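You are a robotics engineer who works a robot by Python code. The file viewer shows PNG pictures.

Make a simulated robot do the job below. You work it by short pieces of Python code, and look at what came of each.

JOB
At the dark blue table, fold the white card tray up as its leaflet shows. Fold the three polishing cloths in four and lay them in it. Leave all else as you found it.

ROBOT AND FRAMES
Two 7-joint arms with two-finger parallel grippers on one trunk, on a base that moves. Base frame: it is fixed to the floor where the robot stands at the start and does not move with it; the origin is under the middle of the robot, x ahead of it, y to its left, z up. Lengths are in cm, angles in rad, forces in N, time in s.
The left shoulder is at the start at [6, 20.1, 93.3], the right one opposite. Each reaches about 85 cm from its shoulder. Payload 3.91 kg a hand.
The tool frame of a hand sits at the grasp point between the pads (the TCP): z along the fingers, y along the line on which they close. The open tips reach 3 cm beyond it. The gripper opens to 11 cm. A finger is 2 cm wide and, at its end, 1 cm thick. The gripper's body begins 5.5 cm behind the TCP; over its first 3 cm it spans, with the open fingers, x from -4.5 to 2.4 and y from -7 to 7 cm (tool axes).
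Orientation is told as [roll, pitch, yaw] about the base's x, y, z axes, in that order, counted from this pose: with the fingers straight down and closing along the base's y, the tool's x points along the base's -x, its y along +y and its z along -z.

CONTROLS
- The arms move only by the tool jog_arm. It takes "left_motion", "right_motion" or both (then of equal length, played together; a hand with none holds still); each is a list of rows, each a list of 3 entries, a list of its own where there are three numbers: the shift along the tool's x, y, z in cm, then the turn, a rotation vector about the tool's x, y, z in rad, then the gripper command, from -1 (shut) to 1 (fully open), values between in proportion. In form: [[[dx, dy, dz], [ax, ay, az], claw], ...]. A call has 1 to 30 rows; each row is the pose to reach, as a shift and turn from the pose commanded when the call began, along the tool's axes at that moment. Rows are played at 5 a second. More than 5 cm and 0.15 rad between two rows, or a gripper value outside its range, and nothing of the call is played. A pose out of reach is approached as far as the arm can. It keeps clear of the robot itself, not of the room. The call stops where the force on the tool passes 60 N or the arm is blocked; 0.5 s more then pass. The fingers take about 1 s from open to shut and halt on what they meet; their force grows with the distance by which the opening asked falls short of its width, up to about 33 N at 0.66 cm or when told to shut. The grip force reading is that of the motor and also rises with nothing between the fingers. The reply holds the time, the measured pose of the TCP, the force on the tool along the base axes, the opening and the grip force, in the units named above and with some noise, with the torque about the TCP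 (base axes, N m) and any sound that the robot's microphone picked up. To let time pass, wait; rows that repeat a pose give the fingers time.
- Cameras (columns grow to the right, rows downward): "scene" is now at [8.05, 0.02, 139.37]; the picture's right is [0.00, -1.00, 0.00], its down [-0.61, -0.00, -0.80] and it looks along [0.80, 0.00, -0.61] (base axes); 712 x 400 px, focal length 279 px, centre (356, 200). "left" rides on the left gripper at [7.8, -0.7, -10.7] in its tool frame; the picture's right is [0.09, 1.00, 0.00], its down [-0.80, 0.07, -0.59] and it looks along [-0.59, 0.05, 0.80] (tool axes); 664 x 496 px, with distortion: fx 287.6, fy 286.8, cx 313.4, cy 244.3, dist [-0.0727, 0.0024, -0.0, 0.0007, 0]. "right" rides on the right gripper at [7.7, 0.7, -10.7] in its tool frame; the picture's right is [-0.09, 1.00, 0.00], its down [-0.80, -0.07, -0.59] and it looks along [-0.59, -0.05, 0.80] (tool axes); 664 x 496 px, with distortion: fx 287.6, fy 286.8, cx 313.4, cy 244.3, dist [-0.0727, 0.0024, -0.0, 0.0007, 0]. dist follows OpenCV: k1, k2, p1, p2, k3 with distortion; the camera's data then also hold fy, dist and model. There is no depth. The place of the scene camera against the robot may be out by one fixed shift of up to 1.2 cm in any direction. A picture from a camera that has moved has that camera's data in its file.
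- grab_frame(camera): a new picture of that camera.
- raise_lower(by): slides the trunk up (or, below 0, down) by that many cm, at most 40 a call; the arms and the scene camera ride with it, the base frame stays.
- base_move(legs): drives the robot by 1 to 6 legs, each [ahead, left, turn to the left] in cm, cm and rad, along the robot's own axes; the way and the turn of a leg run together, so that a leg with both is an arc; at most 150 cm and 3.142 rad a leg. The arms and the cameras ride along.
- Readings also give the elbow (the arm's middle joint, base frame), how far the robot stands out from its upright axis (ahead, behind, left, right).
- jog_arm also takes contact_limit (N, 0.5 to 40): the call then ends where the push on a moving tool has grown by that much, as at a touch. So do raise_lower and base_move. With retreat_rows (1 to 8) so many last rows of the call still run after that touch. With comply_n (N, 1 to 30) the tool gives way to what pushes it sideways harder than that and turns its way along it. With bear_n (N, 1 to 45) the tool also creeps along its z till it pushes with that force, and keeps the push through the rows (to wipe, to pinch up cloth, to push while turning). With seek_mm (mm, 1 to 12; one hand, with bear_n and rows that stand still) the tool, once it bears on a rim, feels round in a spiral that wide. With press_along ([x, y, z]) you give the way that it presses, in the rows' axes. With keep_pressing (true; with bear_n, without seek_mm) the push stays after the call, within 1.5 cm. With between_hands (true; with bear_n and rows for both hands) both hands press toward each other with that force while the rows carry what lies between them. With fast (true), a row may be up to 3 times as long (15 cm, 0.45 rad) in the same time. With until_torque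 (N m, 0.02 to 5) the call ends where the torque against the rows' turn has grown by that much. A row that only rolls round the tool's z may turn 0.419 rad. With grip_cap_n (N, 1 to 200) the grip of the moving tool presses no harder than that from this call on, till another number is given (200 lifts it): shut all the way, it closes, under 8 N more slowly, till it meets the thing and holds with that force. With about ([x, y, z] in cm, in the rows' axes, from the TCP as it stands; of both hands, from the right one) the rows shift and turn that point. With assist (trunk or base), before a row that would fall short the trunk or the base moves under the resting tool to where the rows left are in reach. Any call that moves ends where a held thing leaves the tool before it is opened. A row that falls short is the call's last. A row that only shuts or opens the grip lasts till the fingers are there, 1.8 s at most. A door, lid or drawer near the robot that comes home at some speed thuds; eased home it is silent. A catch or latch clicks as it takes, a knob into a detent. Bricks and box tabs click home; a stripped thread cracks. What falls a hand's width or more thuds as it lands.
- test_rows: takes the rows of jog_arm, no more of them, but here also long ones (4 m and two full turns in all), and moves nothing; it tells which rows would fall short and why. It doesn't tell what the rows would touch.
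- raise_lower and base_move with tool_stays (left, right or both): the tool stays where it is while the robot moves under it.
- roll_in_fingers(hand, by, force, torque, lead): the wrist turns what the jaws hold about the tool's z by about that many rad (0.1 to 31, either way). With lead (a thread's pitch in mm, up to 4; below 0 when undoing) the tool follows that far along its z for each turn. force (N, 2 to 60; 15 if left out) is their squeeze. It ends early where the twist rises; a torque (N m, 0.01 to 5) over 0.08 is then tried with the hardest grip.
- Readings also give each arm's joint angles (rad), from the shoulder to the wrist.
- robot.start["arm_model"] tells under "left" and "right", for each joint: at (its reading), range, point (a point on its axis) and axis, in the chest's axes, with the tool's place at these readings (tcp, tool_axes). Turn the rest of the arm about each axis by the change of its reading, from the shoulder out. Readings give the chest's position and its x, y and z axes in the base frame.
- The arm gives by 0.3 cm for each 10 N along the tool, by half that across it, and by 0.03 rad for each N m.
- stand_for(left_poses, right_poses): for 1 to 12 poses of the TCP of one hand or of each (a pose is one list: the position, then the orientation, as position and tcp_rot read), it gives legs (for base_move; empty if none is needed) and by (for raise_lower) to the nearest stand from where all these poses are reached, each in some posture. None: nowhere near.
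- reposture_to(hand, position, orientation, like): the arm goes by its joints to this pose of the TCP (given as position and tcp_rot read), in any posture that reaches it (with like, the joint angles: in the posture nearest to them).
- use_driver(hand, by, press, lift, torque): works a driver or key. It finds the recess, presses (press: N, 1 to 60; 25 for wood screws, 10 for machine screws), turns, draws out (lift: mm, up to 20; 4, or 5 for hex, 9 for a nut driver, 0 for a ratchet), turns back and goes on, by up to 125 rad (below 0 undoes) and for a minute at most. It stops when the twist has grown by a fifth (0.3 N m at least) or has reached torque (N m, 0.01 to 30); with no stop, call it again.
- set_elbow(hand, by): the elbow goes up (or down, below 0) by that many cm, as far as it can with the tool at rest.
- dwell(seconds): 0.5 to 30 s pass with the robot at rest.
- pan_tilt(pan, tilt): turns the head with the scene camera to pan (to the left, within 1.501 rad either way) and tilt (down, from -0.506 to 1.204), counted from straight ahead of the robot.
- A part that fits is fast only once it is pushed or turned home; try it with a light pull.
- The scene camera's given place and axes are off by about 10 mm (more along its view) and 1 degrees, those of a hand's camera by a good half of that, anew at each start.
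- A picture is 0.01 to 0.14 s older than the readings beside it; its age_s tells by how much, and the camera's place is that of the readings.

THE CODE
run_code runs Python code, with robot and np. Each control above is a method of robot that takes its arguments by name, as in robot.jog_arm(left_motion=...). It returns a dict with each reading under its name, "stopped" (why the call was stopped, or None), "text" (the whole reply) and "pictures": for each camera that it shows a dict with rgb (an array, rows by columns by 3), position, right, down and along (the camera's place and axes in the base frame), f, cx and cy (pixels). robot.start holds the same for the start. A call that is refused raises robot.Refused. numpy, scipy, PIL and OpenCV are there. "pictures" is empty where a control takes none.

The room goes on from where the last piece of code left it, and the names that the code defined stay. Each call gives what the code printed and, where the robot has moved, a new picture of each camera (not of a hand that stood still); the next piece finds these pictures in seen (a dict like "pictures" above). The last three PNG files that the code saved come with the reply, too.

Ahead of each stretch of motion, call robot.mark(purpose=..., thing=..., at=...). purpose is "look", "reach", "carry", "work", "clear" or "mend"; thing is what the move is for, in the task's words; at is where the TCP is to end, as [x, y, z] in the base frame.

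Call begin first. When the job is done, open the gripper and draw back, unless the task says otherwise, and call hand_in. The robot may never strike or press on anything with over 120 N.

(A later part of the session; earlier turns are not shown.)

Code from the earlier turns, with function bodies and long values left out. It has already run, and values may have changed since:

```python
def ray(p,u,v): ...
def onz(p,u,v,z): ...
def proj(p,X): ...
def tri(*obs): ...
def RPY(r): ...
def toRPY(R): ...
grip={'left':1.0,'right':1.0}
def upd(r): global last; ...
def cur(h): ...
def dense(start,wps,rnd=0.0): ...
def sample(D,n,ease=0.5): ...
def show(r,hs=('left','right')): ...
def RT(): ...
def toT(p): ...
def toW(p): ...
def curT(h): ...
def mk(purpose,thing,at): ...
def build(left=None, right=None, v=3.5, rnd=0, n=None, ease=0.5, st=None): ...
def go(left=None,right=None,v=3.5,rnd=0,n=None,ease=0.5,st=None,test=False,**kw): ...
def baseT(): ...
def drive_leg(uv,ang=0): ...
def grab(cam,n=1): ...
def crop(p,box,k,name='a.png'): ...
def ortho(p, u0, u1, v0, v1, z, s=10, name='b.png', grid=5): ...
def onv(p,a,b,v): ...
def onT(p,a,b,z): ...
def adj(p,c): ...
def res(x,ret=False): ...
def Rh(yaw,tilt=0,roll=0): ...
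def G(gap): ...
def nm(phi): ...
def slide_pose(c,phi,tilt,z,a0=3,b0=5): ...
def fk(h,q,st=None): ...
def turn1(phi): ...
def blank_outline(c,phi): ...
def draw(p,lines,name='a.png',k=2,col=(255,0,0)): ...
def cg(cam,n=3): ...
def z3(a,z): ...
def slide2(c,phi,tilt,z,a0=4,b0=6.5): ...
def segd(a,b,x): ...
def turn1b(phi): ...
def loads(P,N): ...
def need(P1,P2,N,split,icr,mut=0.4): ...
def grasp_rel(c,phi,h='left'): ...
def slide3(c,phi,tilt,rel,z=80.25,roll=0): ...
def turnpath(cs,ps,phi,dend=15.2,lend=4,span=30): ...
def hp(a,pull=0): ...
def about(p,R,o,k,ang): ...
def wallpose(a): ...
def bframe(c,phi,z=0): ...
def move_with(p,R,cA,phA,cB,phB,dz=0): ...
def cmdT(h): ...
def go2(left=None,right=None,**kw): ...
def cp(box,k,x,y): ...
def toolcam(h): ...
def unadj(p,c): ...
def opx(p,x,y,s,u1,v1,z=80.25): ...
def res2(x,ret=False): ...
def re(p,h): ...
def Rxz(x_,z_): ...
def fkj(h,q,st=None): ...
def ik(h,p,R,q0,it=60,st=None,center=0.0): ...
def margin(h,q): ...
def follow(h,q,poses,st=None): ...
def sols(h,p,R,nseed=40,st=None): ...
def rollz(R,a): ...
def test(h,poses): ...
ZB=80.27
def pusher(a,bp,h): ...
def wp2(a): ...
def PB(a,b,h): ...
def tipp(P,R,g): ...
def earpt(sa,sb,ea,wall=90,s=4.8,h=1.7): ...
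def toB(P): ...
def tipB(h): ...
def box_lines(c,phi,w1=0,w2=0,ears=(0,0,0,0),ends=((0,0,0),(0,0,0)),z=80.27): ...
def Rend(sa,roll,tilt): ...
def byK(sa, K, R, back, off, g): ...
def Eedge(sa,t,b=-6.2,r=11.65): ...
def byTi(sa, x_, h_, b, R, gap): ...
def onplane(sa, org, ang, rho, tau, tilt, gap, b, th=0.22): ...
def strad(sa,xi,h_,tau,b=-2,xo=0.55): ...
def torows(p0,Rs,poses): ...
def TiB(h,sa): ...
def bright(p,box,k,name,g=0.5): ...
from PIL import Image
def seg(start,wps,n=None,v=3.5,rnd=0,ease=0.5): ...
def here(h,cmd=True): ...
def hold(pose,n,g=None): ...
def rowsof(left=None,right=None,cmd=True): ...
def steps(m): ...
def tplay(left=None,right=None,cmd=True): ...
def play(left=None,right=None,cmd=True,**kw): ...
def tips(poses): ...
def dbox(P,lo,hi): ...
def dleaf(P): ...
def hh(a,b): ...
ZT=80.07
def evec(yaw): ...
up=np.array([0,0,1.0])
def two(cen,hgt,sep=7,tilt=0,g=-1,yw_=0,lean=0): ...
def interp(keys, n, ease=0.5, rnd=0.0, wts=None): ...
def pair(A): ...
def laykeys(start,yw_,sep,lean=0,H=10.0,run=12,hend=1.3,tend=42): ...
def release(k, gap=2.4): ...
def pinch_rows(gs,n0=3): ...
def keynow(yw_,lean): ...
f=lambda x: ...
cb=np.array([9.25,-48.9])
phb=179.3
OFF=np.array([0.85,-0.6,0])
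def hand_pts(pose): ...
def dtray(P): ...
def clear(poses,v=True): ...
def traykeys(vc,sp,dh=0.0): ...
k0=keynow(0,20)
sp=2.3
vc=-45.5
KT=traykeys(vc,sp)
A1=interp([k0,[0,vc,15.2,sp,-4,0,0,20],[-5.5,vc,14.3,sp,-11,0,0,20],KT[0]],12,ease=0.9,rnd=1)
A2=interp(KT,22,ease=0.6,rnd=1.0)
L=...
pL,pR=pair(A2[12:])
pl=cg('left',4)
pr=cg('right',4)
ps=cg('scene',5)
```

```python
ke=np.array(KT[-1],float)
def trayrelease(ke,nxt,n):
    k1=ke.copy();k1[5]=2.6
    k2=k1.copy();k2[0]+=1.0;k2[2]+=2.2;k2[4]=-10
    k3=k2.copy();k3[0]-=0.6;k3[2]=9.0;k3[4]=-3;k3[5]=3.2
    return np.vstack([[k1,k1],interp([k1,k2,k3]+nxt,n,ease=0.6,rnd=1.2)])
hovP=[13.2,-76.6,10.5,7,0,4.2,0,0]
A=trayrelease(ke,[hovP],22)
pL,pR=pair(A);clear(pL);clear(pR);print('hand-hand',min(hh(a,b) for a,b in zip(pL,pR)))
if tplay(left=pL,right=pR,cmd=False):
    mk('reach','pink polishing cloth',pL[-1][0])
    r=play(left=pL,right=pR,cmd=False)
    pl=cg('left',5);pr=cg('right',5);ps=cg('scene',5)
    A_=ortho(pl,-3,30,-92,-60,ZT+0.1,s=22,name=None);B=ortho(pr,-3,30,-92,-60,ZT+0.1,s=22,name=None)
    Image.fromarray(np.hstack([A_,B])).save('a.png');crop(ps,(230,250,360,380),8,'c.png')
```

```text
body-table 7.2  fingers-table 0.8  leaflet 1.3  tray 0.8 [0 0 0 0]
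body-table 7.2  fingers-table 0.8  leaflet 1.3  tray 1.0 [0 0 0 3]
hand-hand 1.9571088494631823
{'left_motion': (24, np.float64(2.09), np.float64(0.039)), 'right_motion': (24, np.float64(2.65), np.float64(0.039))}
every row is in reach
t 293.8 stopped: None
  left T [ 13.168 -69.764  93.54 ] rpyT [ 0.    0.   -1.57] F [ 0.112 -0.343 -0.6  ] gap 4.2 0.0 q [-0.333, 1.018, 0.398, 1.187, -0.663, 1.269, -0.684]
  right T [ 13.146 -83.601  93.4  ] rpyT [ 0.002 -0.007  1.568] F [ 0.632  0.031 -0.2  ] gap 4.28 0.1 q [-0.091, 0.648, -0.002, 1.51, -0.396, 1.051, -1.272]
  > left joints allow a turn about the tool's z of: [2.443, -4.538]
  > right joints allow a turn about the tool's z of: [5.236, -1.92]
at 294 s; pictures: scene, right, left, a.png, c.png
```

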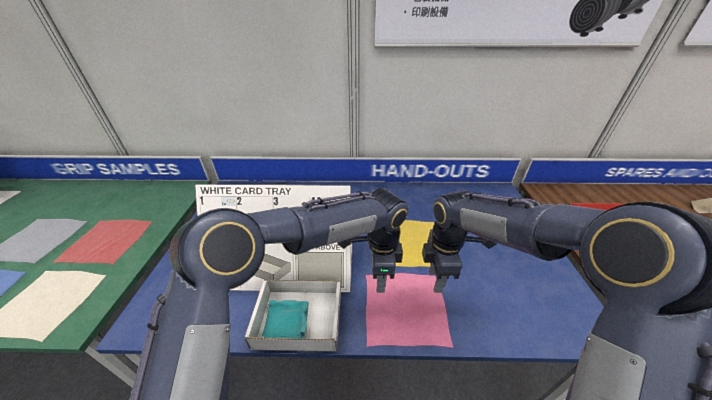

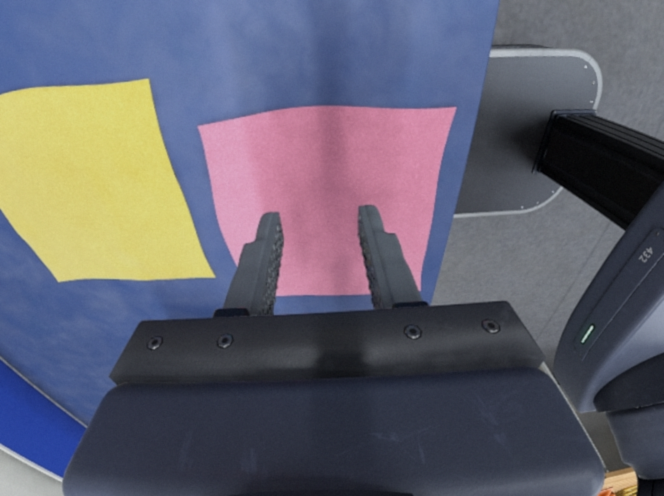

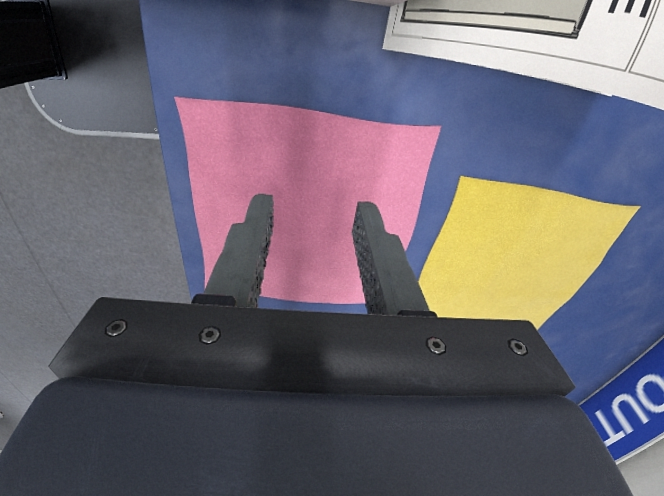

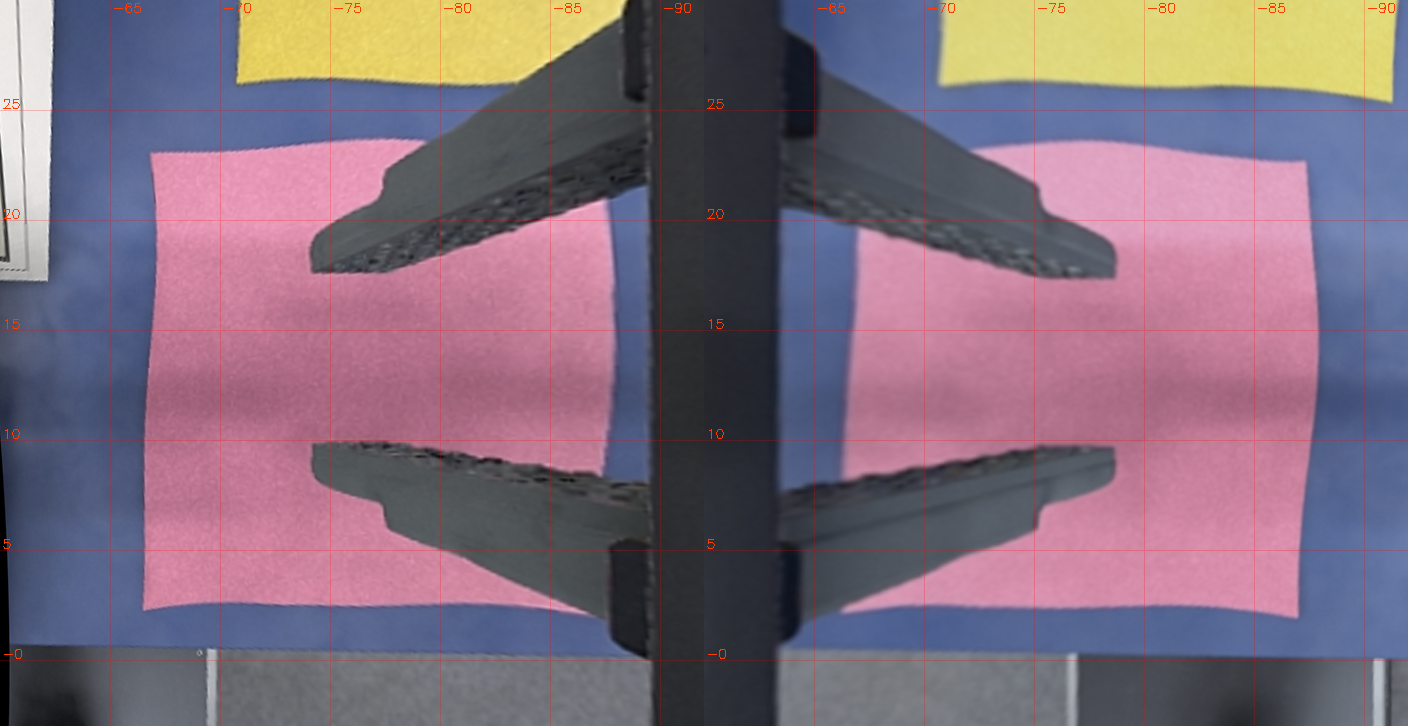

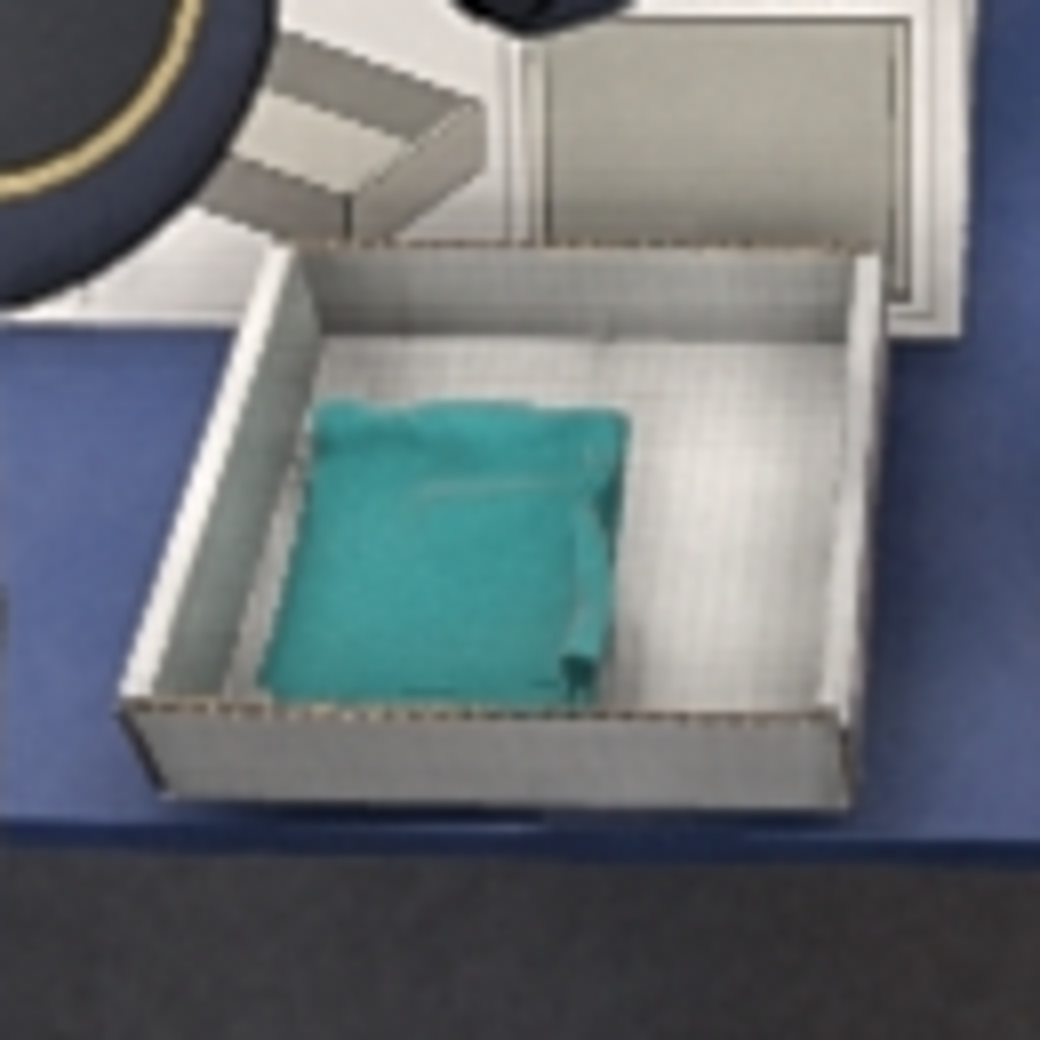

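```python
def pinch(thing,frm,c,yw_,sep,lean,gs,n=7,h0=0.75):
    A=interp([frm,[*c,h0,sep,0,gs[0],yw_,lean]],n,ease=0.8);pL,pR=pair(A)
    clear(pL);clear(pR)
    if not tplay(left=pL,right=pR,cmd=False): return None
    mk('reach',thing,pL[-1][0]);r=play(left=pL,right=pR,cmd=False)
    if r['stopped'] is not None: return None
    mk('work',thing+' (pinch it up)',pL[-1][0]-0.6*up)
    rows=pinch_rows(gs)
    r=upd(robot.jog_arm(left_motion=rows,right_motion=rows,bear_n=7));show(r);grip['left']=grip['right']=-1
    pl=cg('left',3);pr=cg('right',3)
    crop(pl,(100,60,560,330),3,'a.png');crop(pr,(100,60,560,330),3,'b.png')
    return r
yw=-1.0;c0=np.array([12.7,-77.1])
r=pinch('pink polishing cloth',hovP,c0,yw,7,0,[4.2,3.3,2.4,1.5,0])
```

```text
body-table 9.2  fingers-table 0.8  leaflet 7.1  tray 7.6 [6 6 6 6]
body-table 9.2  fingers-table 0.8  leaflet 19.5  tray 20.6 [6 6 6 6]
{'left_motion': (7, np.float64(2.02), np.float64(0.004)), 'right_motion': (7, np.float64(2.02), np.float64(0.007))}
every row is in reach
t 296.2 stopped: None
  left T [ 12.883 -69.965  83.85 ] rpyT [-0.002  0.002 -1.587] F [ 0.455 -0.231 -0.4  ] gap 4.2 0.1 q [-0.305, 1.155, 0.337, 1.25, -0.723, 1.07, -0.654]
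  right T [ 12.532 -84.124  83.89 ] rpyT [-0.005  0.     1.558] F [0.204 0.358 0.   ] gap 4.28 0.0 q [-0.042, 0.794, -0.044, 1.593, -0.452, 0.803, -1.227]
  > left joints allow a turn about the tool's z of: [2.443, -4.538]
  > right joints allow a turn about the tool's z of: [5.236, -2.094]
t 299.8 stopped: None
  left T [ 12.942 -70.012  83.14 ] rpyT [ 0.     0.002 -1.584] F [-0.767 -0.512  8.1  ] gap 0.25 32.4 q [-0.305, 1.171, 0.33, 1.241, -0.724, 1.058, -0.653]
  right T [ 12.639 -84.04   83.11 ] rpyT [-0.002  0.007  1.551] F [-0.347  0.616  7.4  ] gap 0.21 33.0 q [-0.044, 0.819, -0.051, 1.581, -0.457, 0.796, -1.215]
  > left joints allow a turn about the tool's z of: [2.443, -4.538]
  > right joints allow a turn about the tool's z of: [5.236, -2.094]
at 300 s; pictures: scene, right, left, a.png, b.png
```

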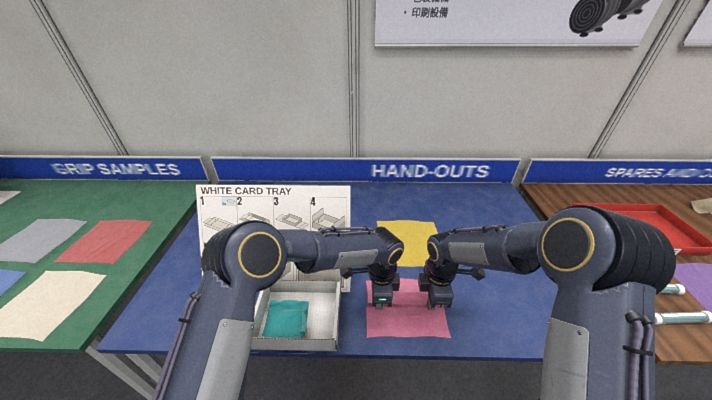

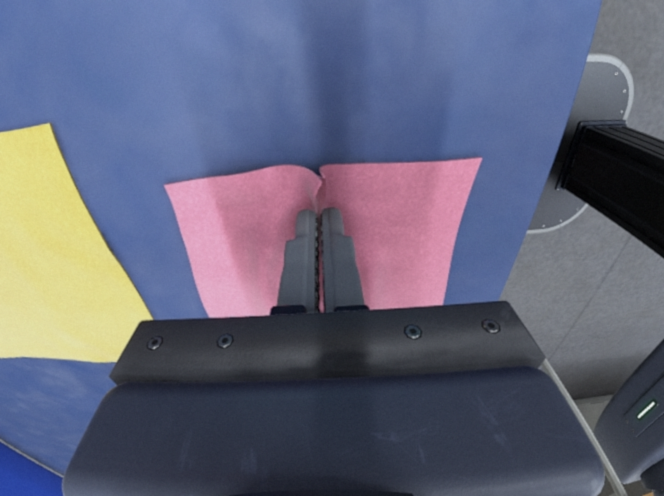

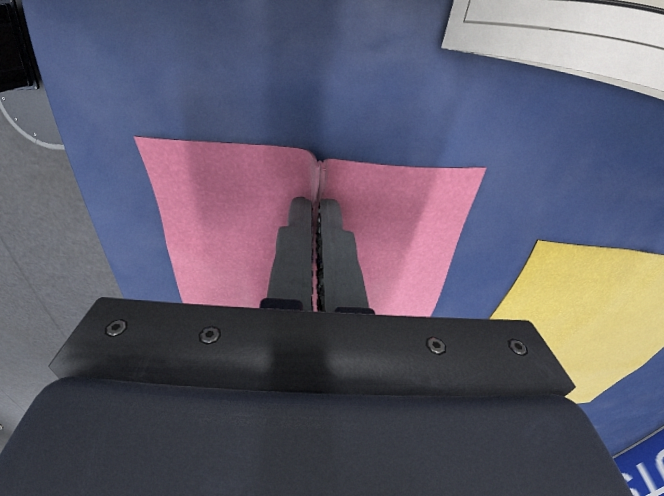

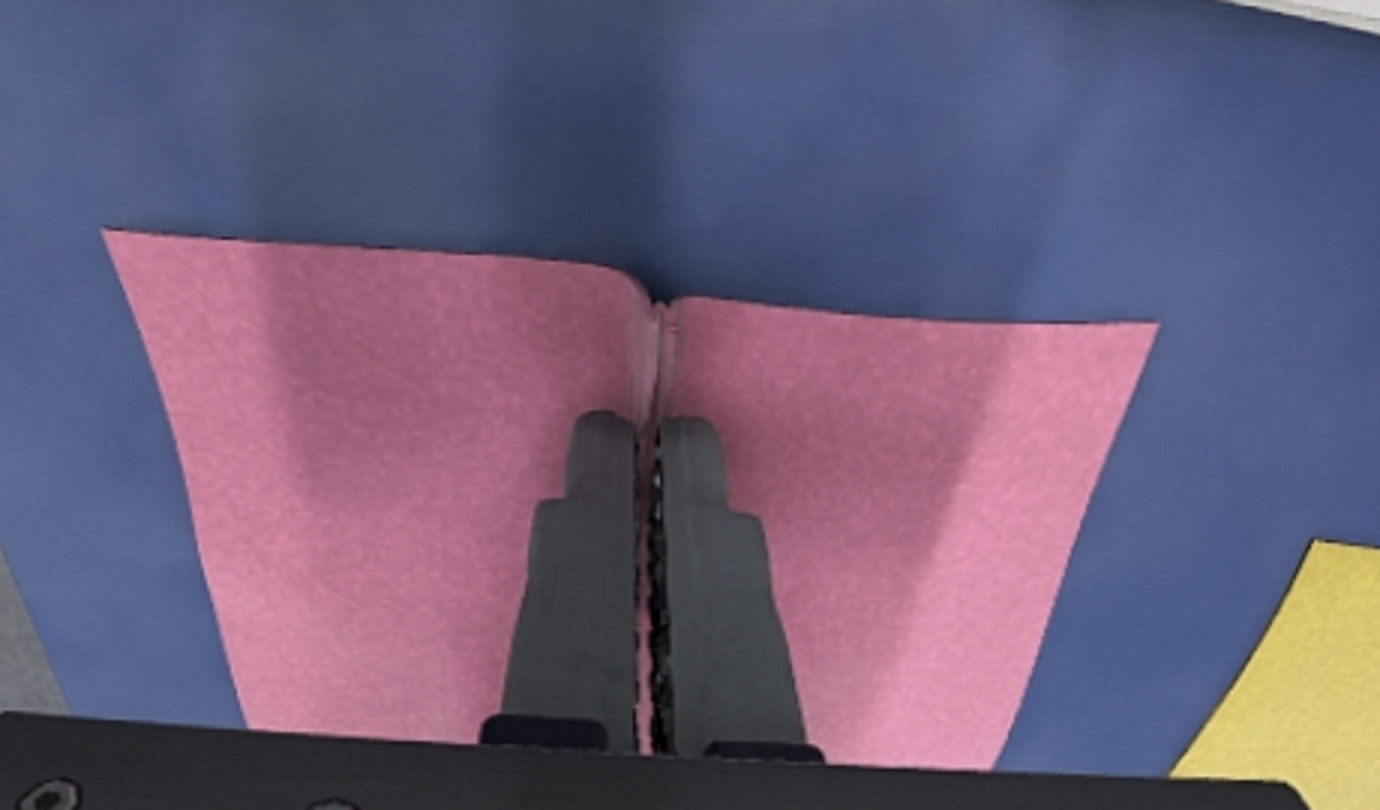

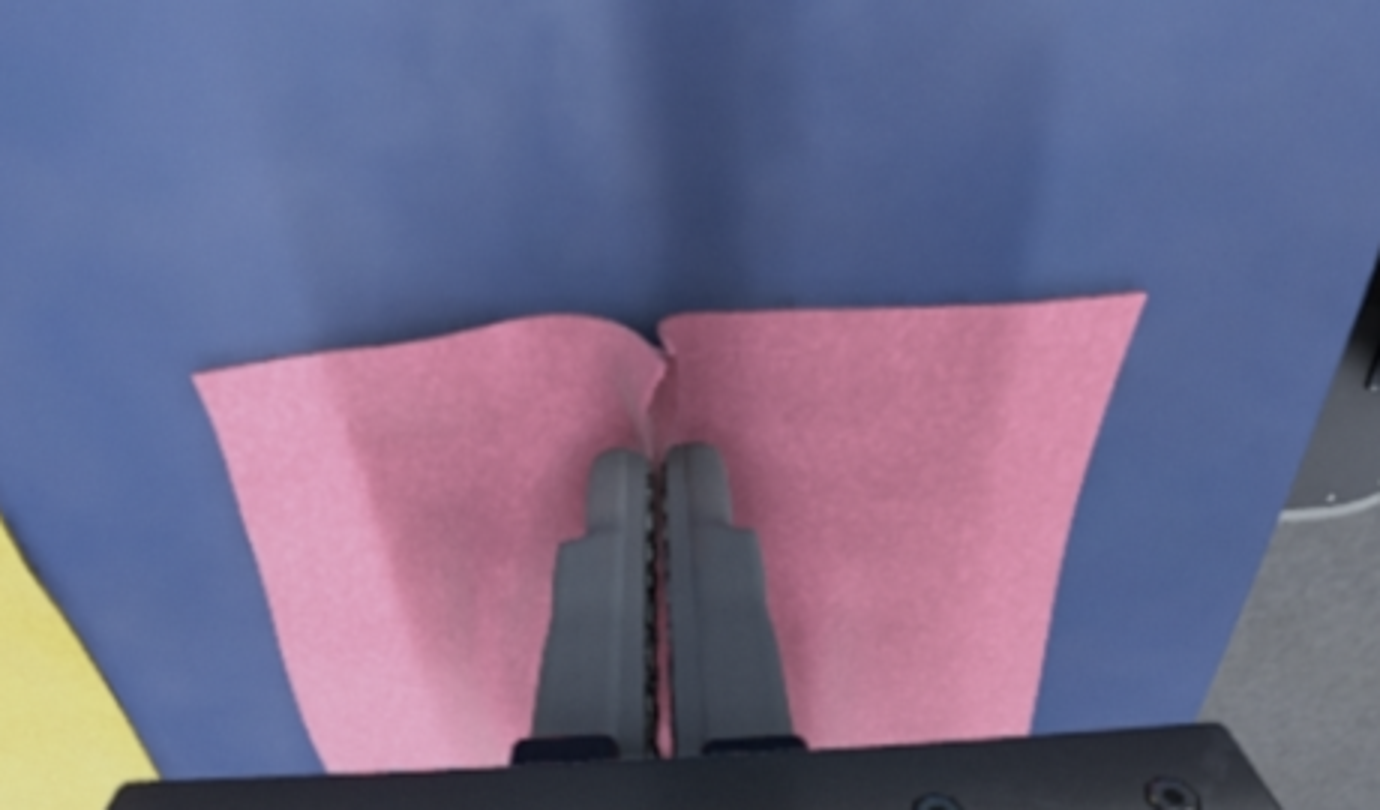

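```python
pl=cg('left',8);pr=cg('right',8);ps=cg('scene',8)
A_=Image.fromarray(pl['rgb']).crop((280,135,360,235)).resize((800,1000),Image.BICUBIC);B=Image.fromarray(pr['rgb']).crop((280,135,360,235)).resize((800,1000),Image.BICUBIC)
Image.fromarray(np.hstack([np.array(A_),np.array(B)])).save('a.png')
A_=ortho(pl,-3,30,-92,-60,ZT+0.1,s=22,name=None);B=ortho(pr,-3,30,-92,-60,ZT+0.1,s=22,name=None)
Image.fromarray(np.hstack([A_,B])).save('b.png');crop(ps,(350,260,470,350),10,'c.png')
```

```text
at 300 s; pictures: a.png, b.png, c.png
```

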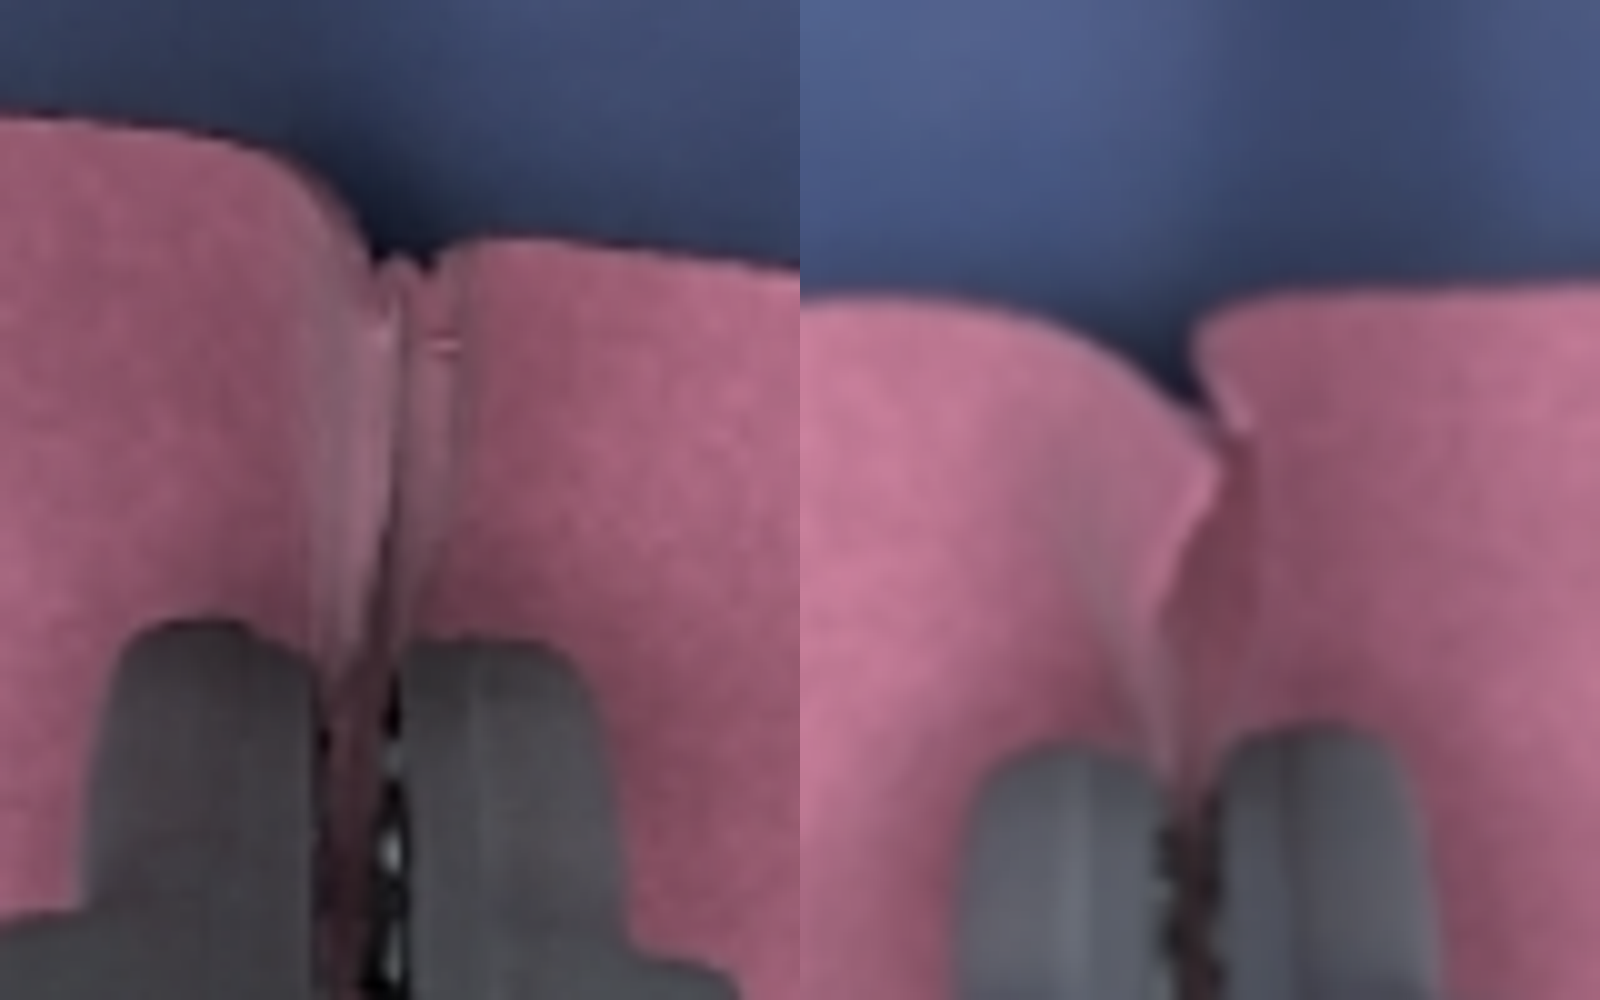

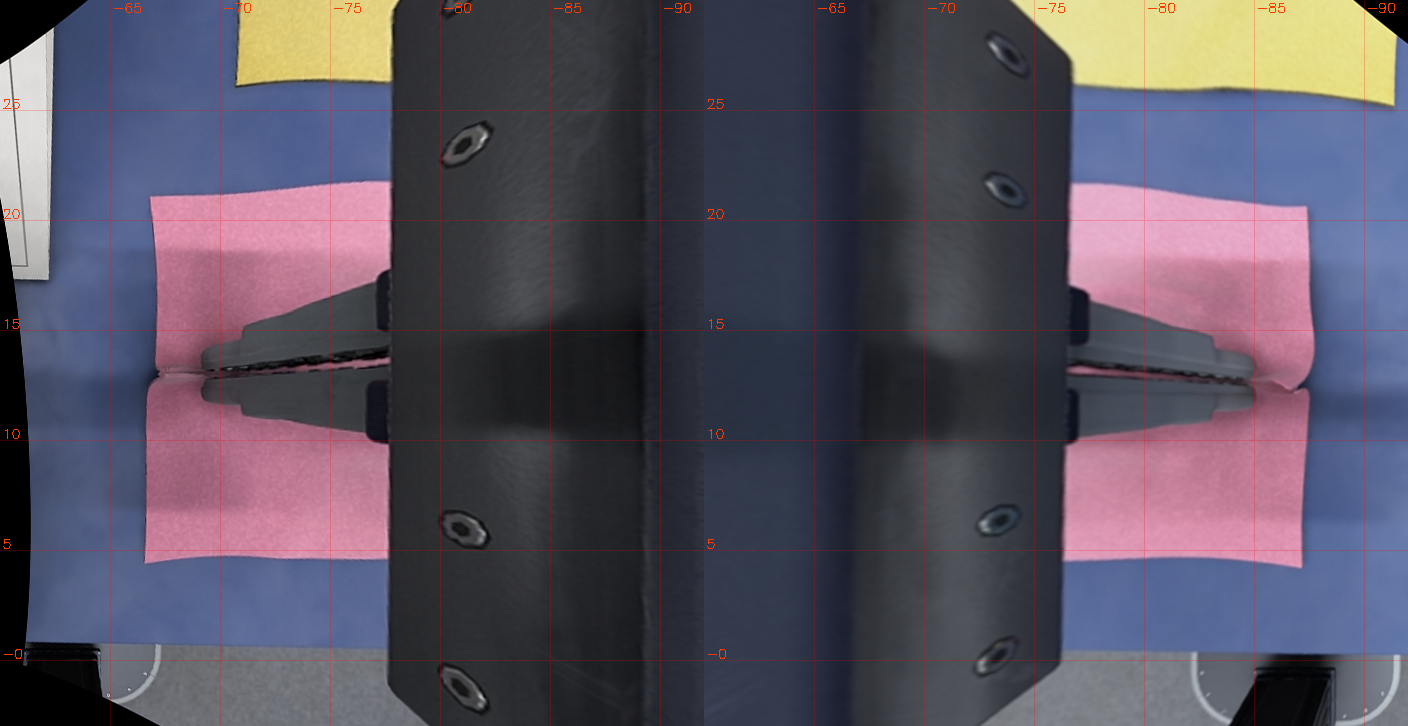

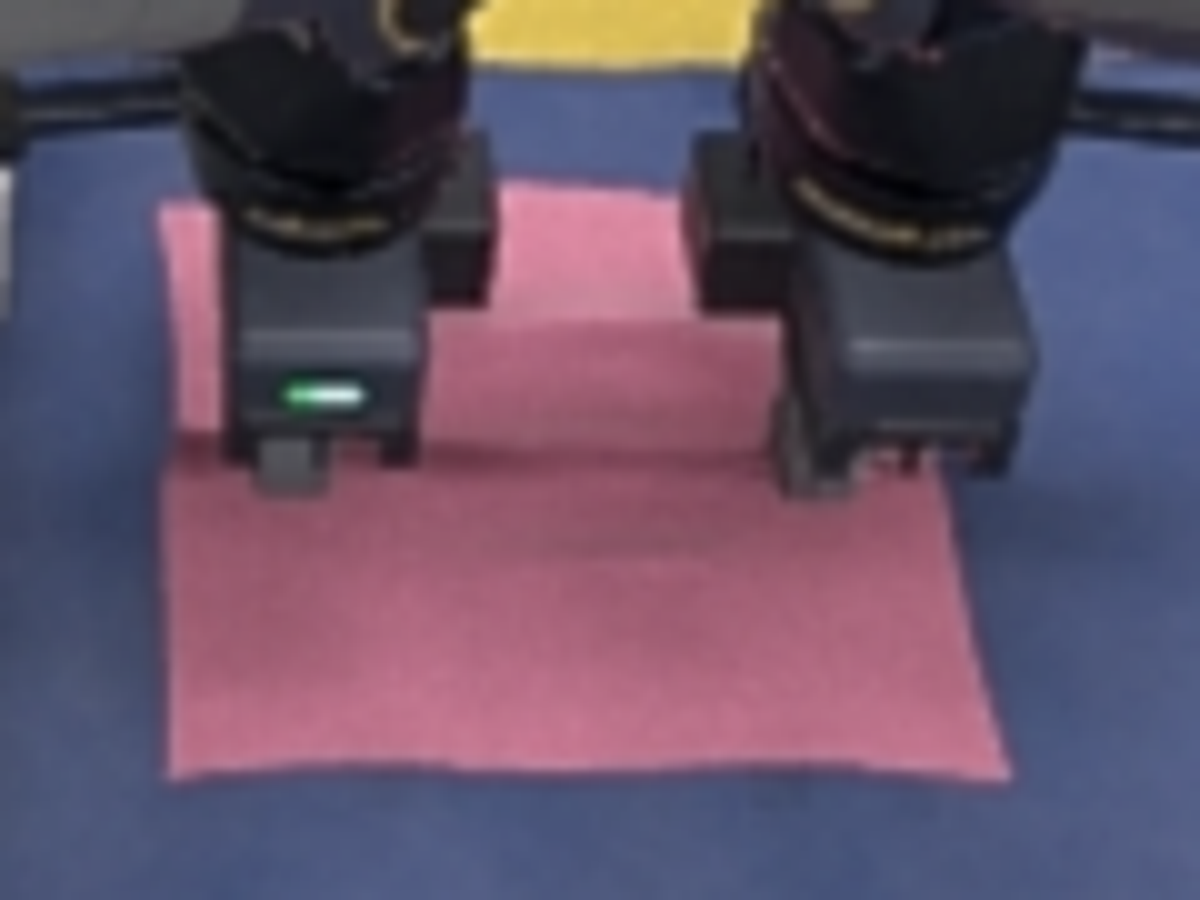

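```python
k0=keynow(yw,0);print(np.round(k0,2));sp=k0[3]-0.1
th=44;st=np.array([18.55,-76.2])
A1=interp([k0,[k0[0]+0.5,k0[1],3.2,sp,0,0,yw,0],[16.5,-76.8,9.8,sp,0,0,yw+2,0],[*st,10.0,sp,0,0,th,0]],19,ease=0.8,rnd=1.5)
K=laykeys(st,th,sp,hend=1.45,tend=48);A2=interp(K,14,ease=0.6,rnd=1)
for A in(A1,A2):
    pL,pR=pair(A);clear(pL);clear(pR)
pL,pR=pair(np.vstack([A1[1::2],A1[-1:],A2]))
if tplay(left=pL,right=pR):
    pL,pR=pair(A1);print(steps(rowsof(pL,pR)))
    mk('work','pink polishing cloth (first fold)',pair(A2[-1:])[0][0][0])
    r=play(left=pL,right=pR)
    pl=cg('left',2);pr=cg('right',2);ps=cg('scene',3)
    crop(ps,(330,220,500,360),6,'c.png')
    Image.fromarray(np.hstack([np.array(Image.fromarray(p['rgb']).crop((220,60,420,260)).resize((800,800),Image.BICUBIC)) for p in(pl,pr)])).save('a.png')
```

```text
[ 12.79 -77.03   0.06   7.03   0.     0.    -1.     0.  ]
body-table 8.9  fingers-table 0.4  leaflet 6.9  tray 7.2 [0 0 0 0]
body-table 8.9  fingers-table 0.4  leaflet 13.4  tray 20.5 [ 0  0 18  0]
body-table 3.0  fingers-table 0.7  leaflet 10.0  tray 11.6 [13 13  0  0]
body-table 1.9  fingers-table 0.7  leaflet 13.8  tray 21.6 [13 13  0  0]
{'left_motion': (24, np.float64(3.0), np.float64(0.217)), 'right_motion': (24, np.float64(3.08), np.float64(0.217))}
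every row is in reach
{'left_motion': (19, np.float64(1.54), np.float64(0.109)), 'right_motion': (19, np.float64(1.59), np.float64(0.109))}
t 304.0 stopped: None
  left T [ 13.657 -71.168  92.96 ] rpyT [-0.002  0.002 -0.809] F [ 0.474 -1.275 -0.9  ] gap 0.25 33.1 q [-0.442, 1.038, 0.223, 1.129, -0.515, 1.237, 0.003]
  right T [ 23.262 -81.261  92.97 ] rpyT [-0.004 -0.002  2.341] F [-0.058  0.535 -0.2  ] gap 0.21 32.7 q [-0.03, 0.953, 0.178, 0.991, -0.511, 1.29, -2.044]
  > left joints allow a turn about the tool's z of: [3.142, -3.665]
  > right joints allow a turn about the tool's z of: [5.585, -1.047]
at 304 s; pictures: scene, right, left, c.png, a.png
```

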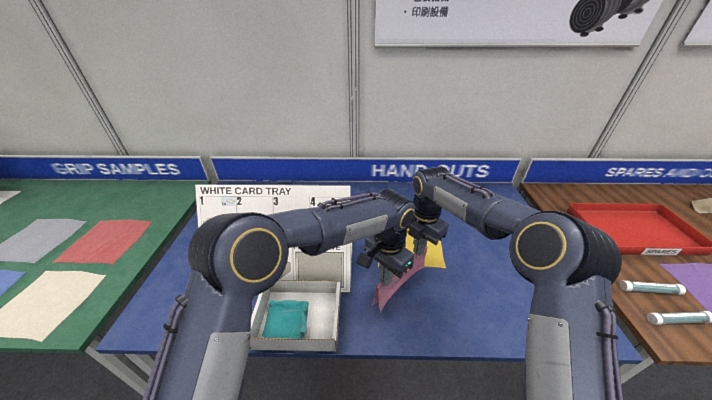

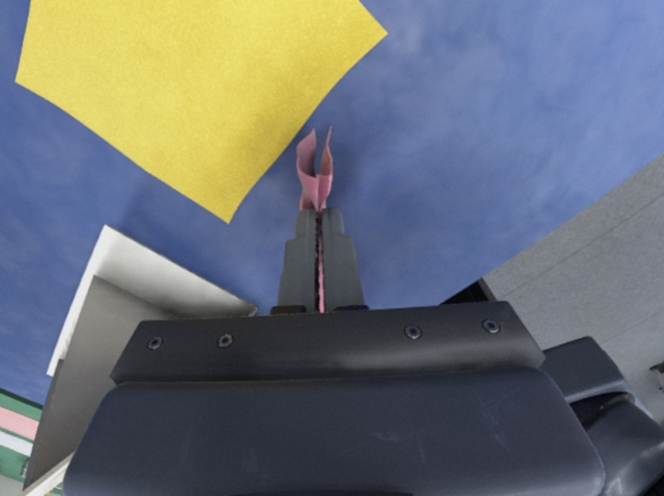

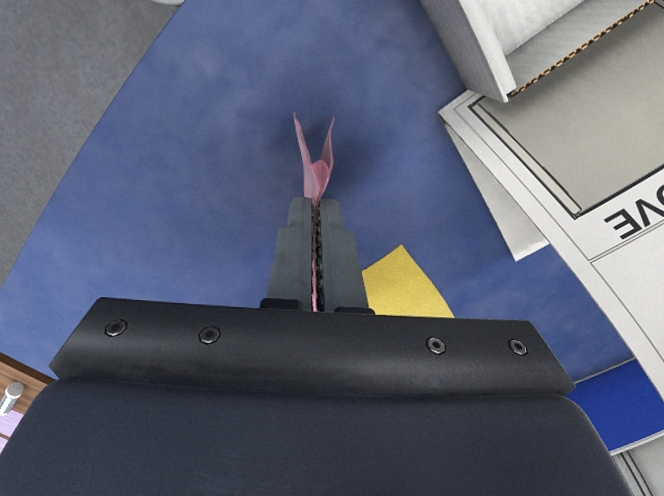

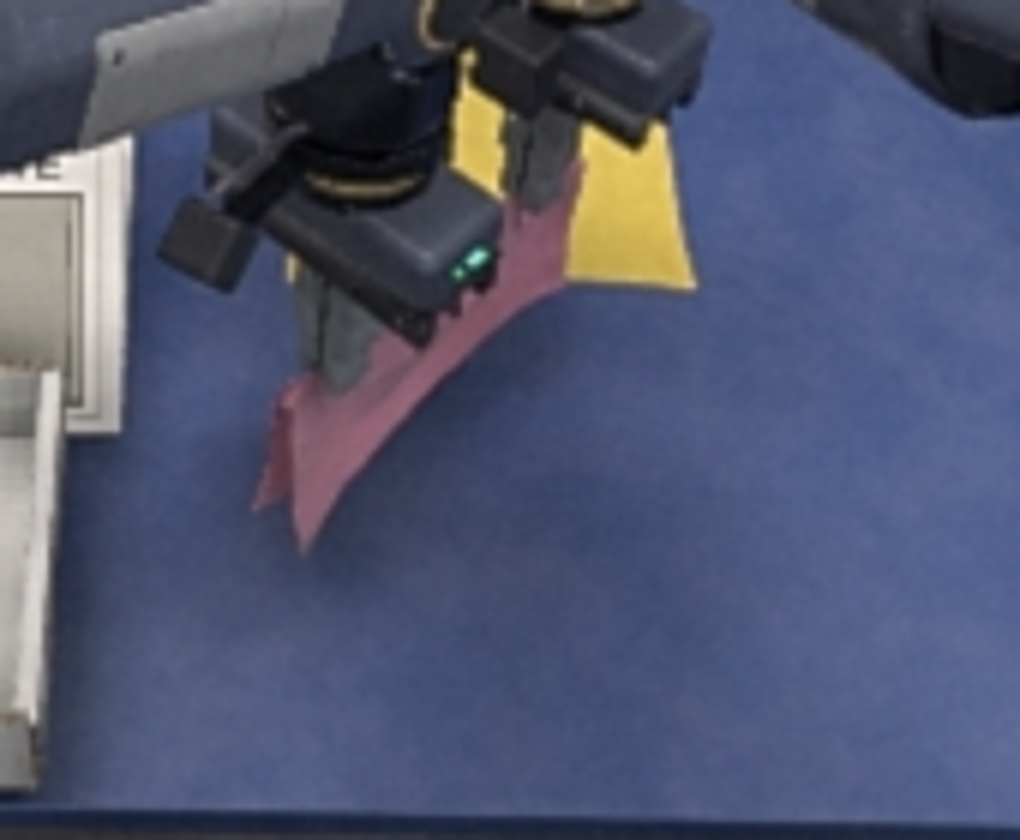

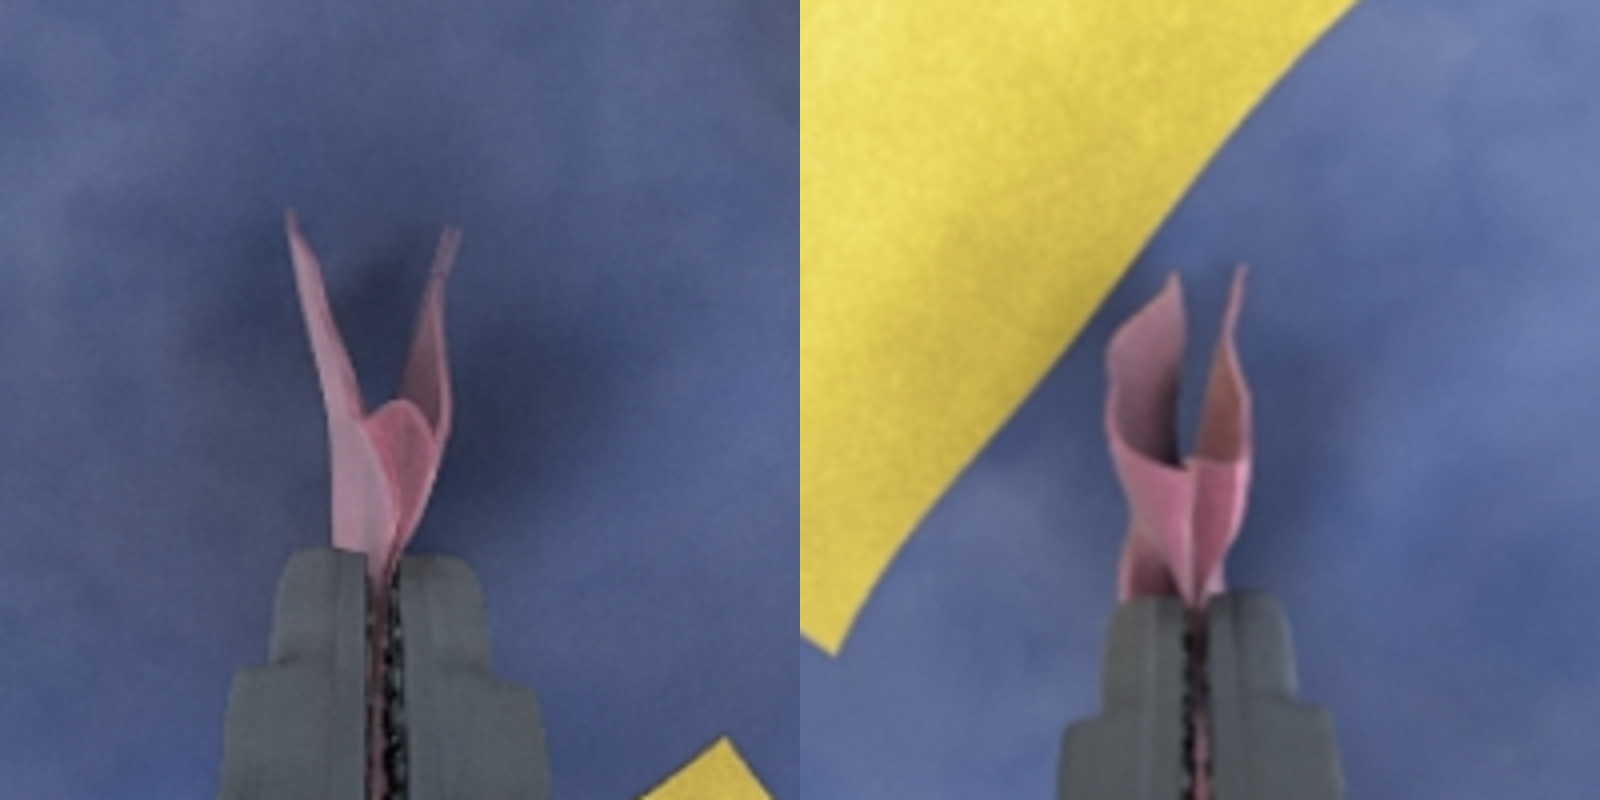

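```python
pL,pR=pair(A2)
if tplay(left=pL,right=pR,cmd=False):
    r=play(left=pL,right=pR,cmd=False)
    pl=cg('left',3);pr=cg('right',3)
    Image.fromarray(np.hstack([np.array(Image.fromarray(p['rgb']).crop((210,90,430,320)).resize((880,920),Image.BICUBIC)) for p in(pl,pr)])).save('a.png')
```

```text
{'left_motion': (14, np.float64(1.57), np.float64(0.091)), 'right_motion': (14, np.float64(1.57), np.float64(0.091))}
every row is in reach
t 307.7 stopped: None
  left T [  3.562 -81.114  83.52 ] rpyT [ 0.839 -0.005 -0.802] F [ 0.331 -0.3   -0.4  ] gap 0.25 32.8 q [-1.089, 1.438, -0.105, 1.157, -0.908, 1.307, 0.744]
  right T [ 13.111 -91.109  83.58 ] rpyT [-0.834  0.002  2.338] F [0.023 0.824 0.4  ] gap 0.21 33.0 q [1.08, 0.901, 0.846, 1.827, -0.382, 0.264, -2.688]
  > left joints allow a turn about the tool's z of: [3.84, -2.618]
  > right joints allow a turn about the tool's z of: [6.283, -0.873]
at 308 s; pictures: scene, right, left, a.png
```

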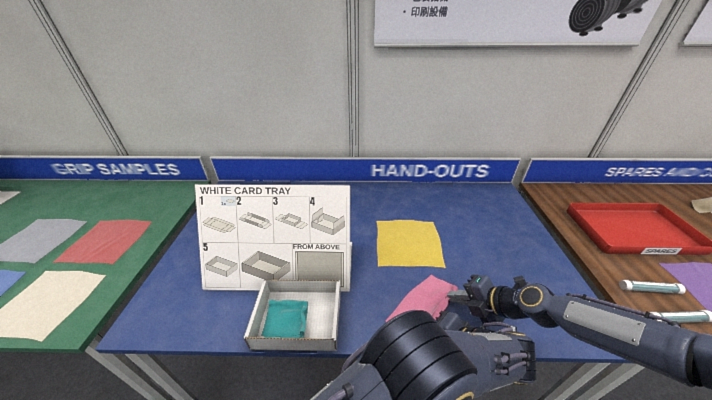

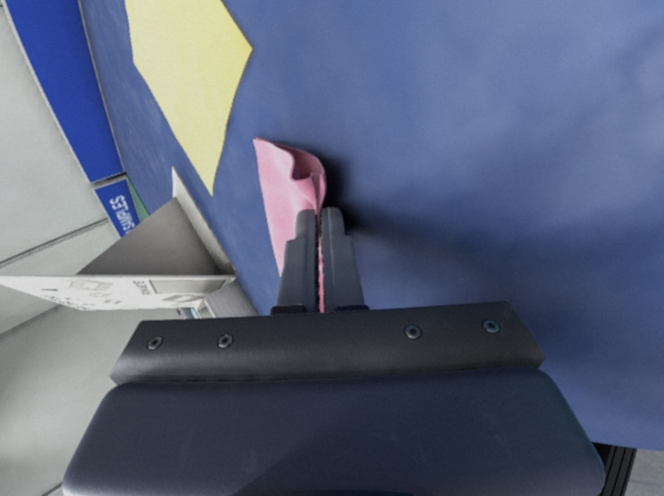

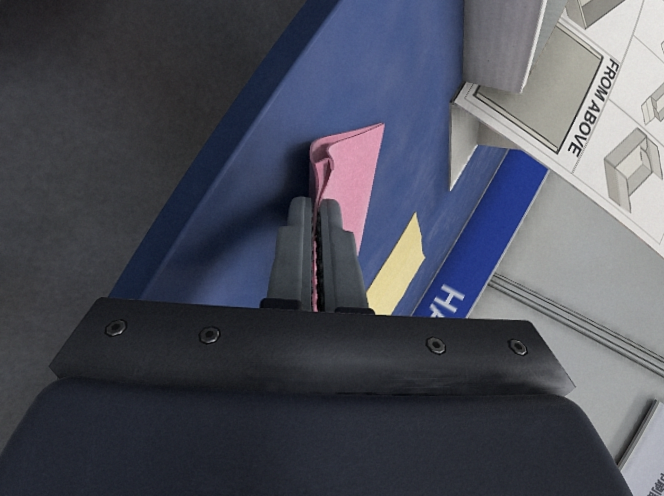

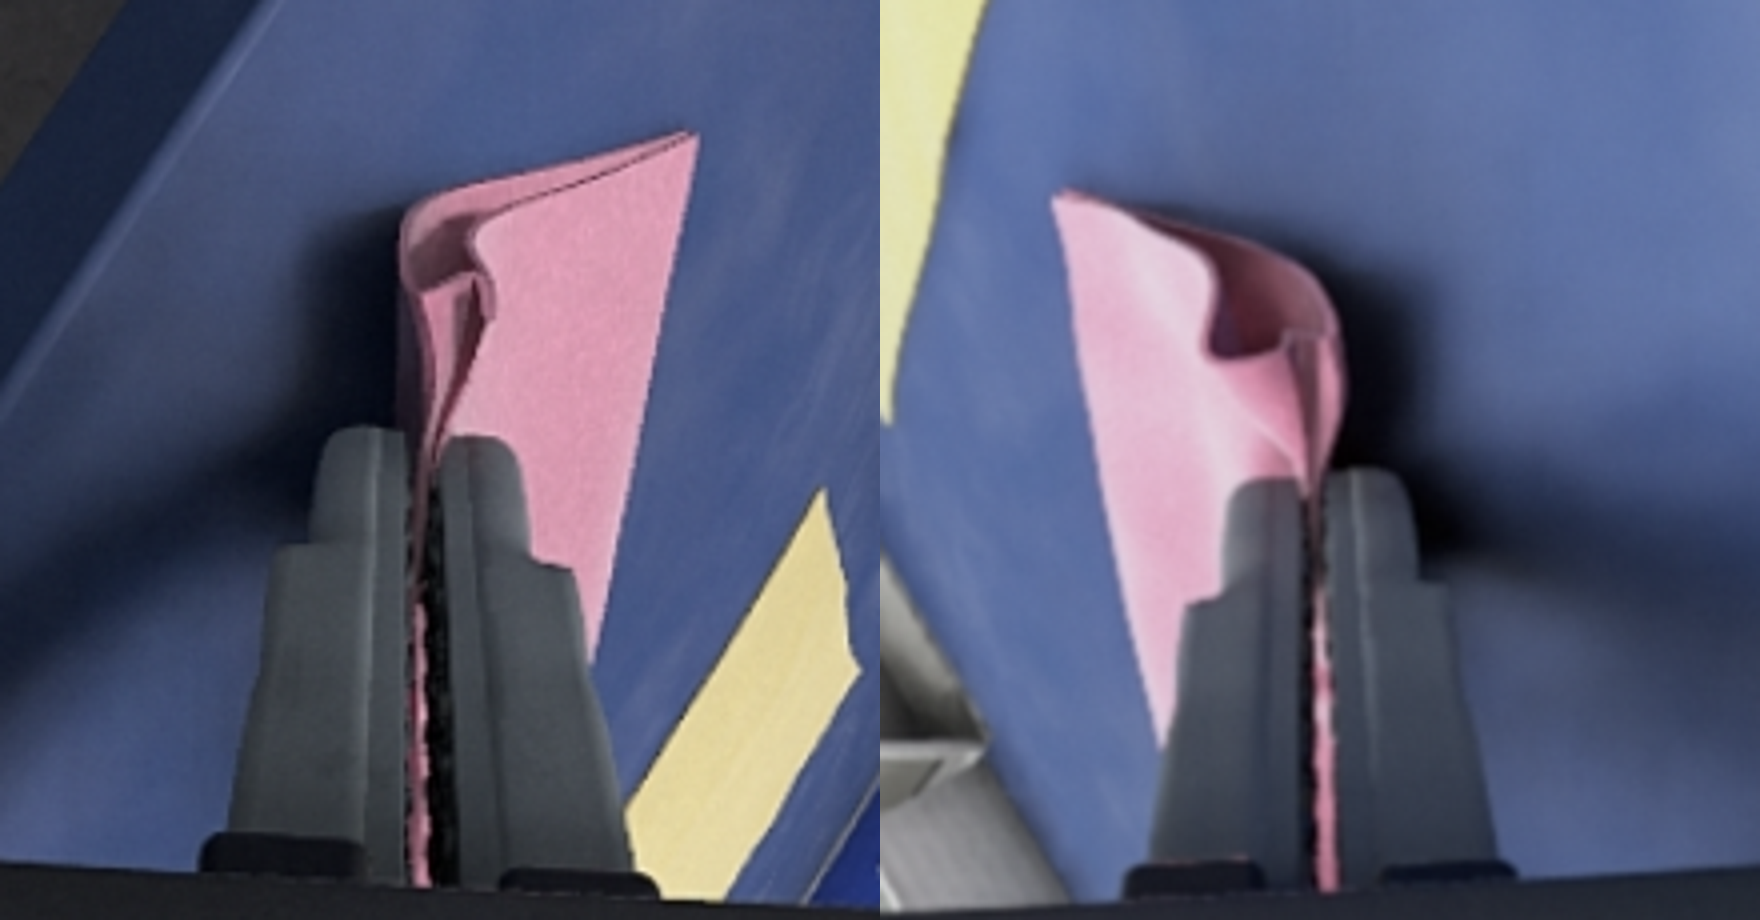

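```python
def release_hover(Kend,hov,thing):
    k1,k2=release(Kend)
    A0=np.array([(np.array(Kend)+k1)/2,k1,k1]);A0[0,5]=k1[5]
    k3=k2.copy();k3[:3]+=[0,0,3.5];k3[4]=k2[4]-8;k3[5]=3
    A1=interp([k1,k2,k3,hov],23,ease=0.45,rnd=1.0)
    pL,pR=pair(np.vstack([A0,A1]))
    clear(pL);clear(pR);print('hand-hand',min(hh(a,b) for a,b in zip(pL,pR)))
    if not tplay(left=pL,right=pR,cmd=False): return
    mk('reach',thing,pL[-1][0]);r=play(left=pL,right=pR,cmd=False)
    global pl,pr,ps
    pl=cg('left',5);pr=cg('right',5);ps=cg('scene',5)
    u,v=round(hov[0]),round(hov[1])
    Image.fromarray(np.hstack([ortho(p,u-15,u+15,v-15,v+15,ZT+0.25,s=21,name=None) for p in(pl,pr,ps)])).save('a.png')
    Image.fromarray(np.vstack([np.array(Image.fromarray(p['rgb']).crop((120,70,520,250)).resize((1400,630),Image.BICUBIC)) for p in(pl,pr)])).save('b.png')
OFF=np.array([0.4,-1.4,0])
hov=[12.5,-82.1,6.0,2.75,0,4.2,th-90,20]
release_hover(K[-1],hov,'pink polishing cloth (for the second fold)')
```

```text
body-table 2.8  fingers-table 0.2  leaflet 7.5  tray 12.1 [ 0  0 25 19]
body-table 2.3  fingers-table 0.2  leaflet 21.6  tray 21.9 [ 0  0 25 25]
hand-hand 2.8571088494631947
{'left_motion': (26, np.float64(1.29), np.float64(0.13)), 'right_motion': (26, np.float64(1.29), np.float64(0.112))}
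every row is in reach
t 313.7 stopped: None
  left T [ 15.22 -79.57  88.86] rpyT [-0.002 -0.349 -2.374] F [-0.054 -0.193 -0.4  ] gap 4.16 0.0 q [-0.325, 1.429, 0.688, 0.641, -0.641, 1.471, -1.609]
  right T [  9.803 -84.71   88.86 ] rpyT [ 0.004 -0.349  0.769] F [0.493 0.277 0.1  ] gap 4.3 0.0 q [0.117, 0.524, 0.037, 1.874, -0.195, 0.497, -0.744]
  > left joints allow a turn about the tool's z of: [1.396, -4.887]
  > right joints allow a turn about the tool's z of: [4.887, -2.967]
at 314 s; pictures: scene, right, left, a.png, b.png
```

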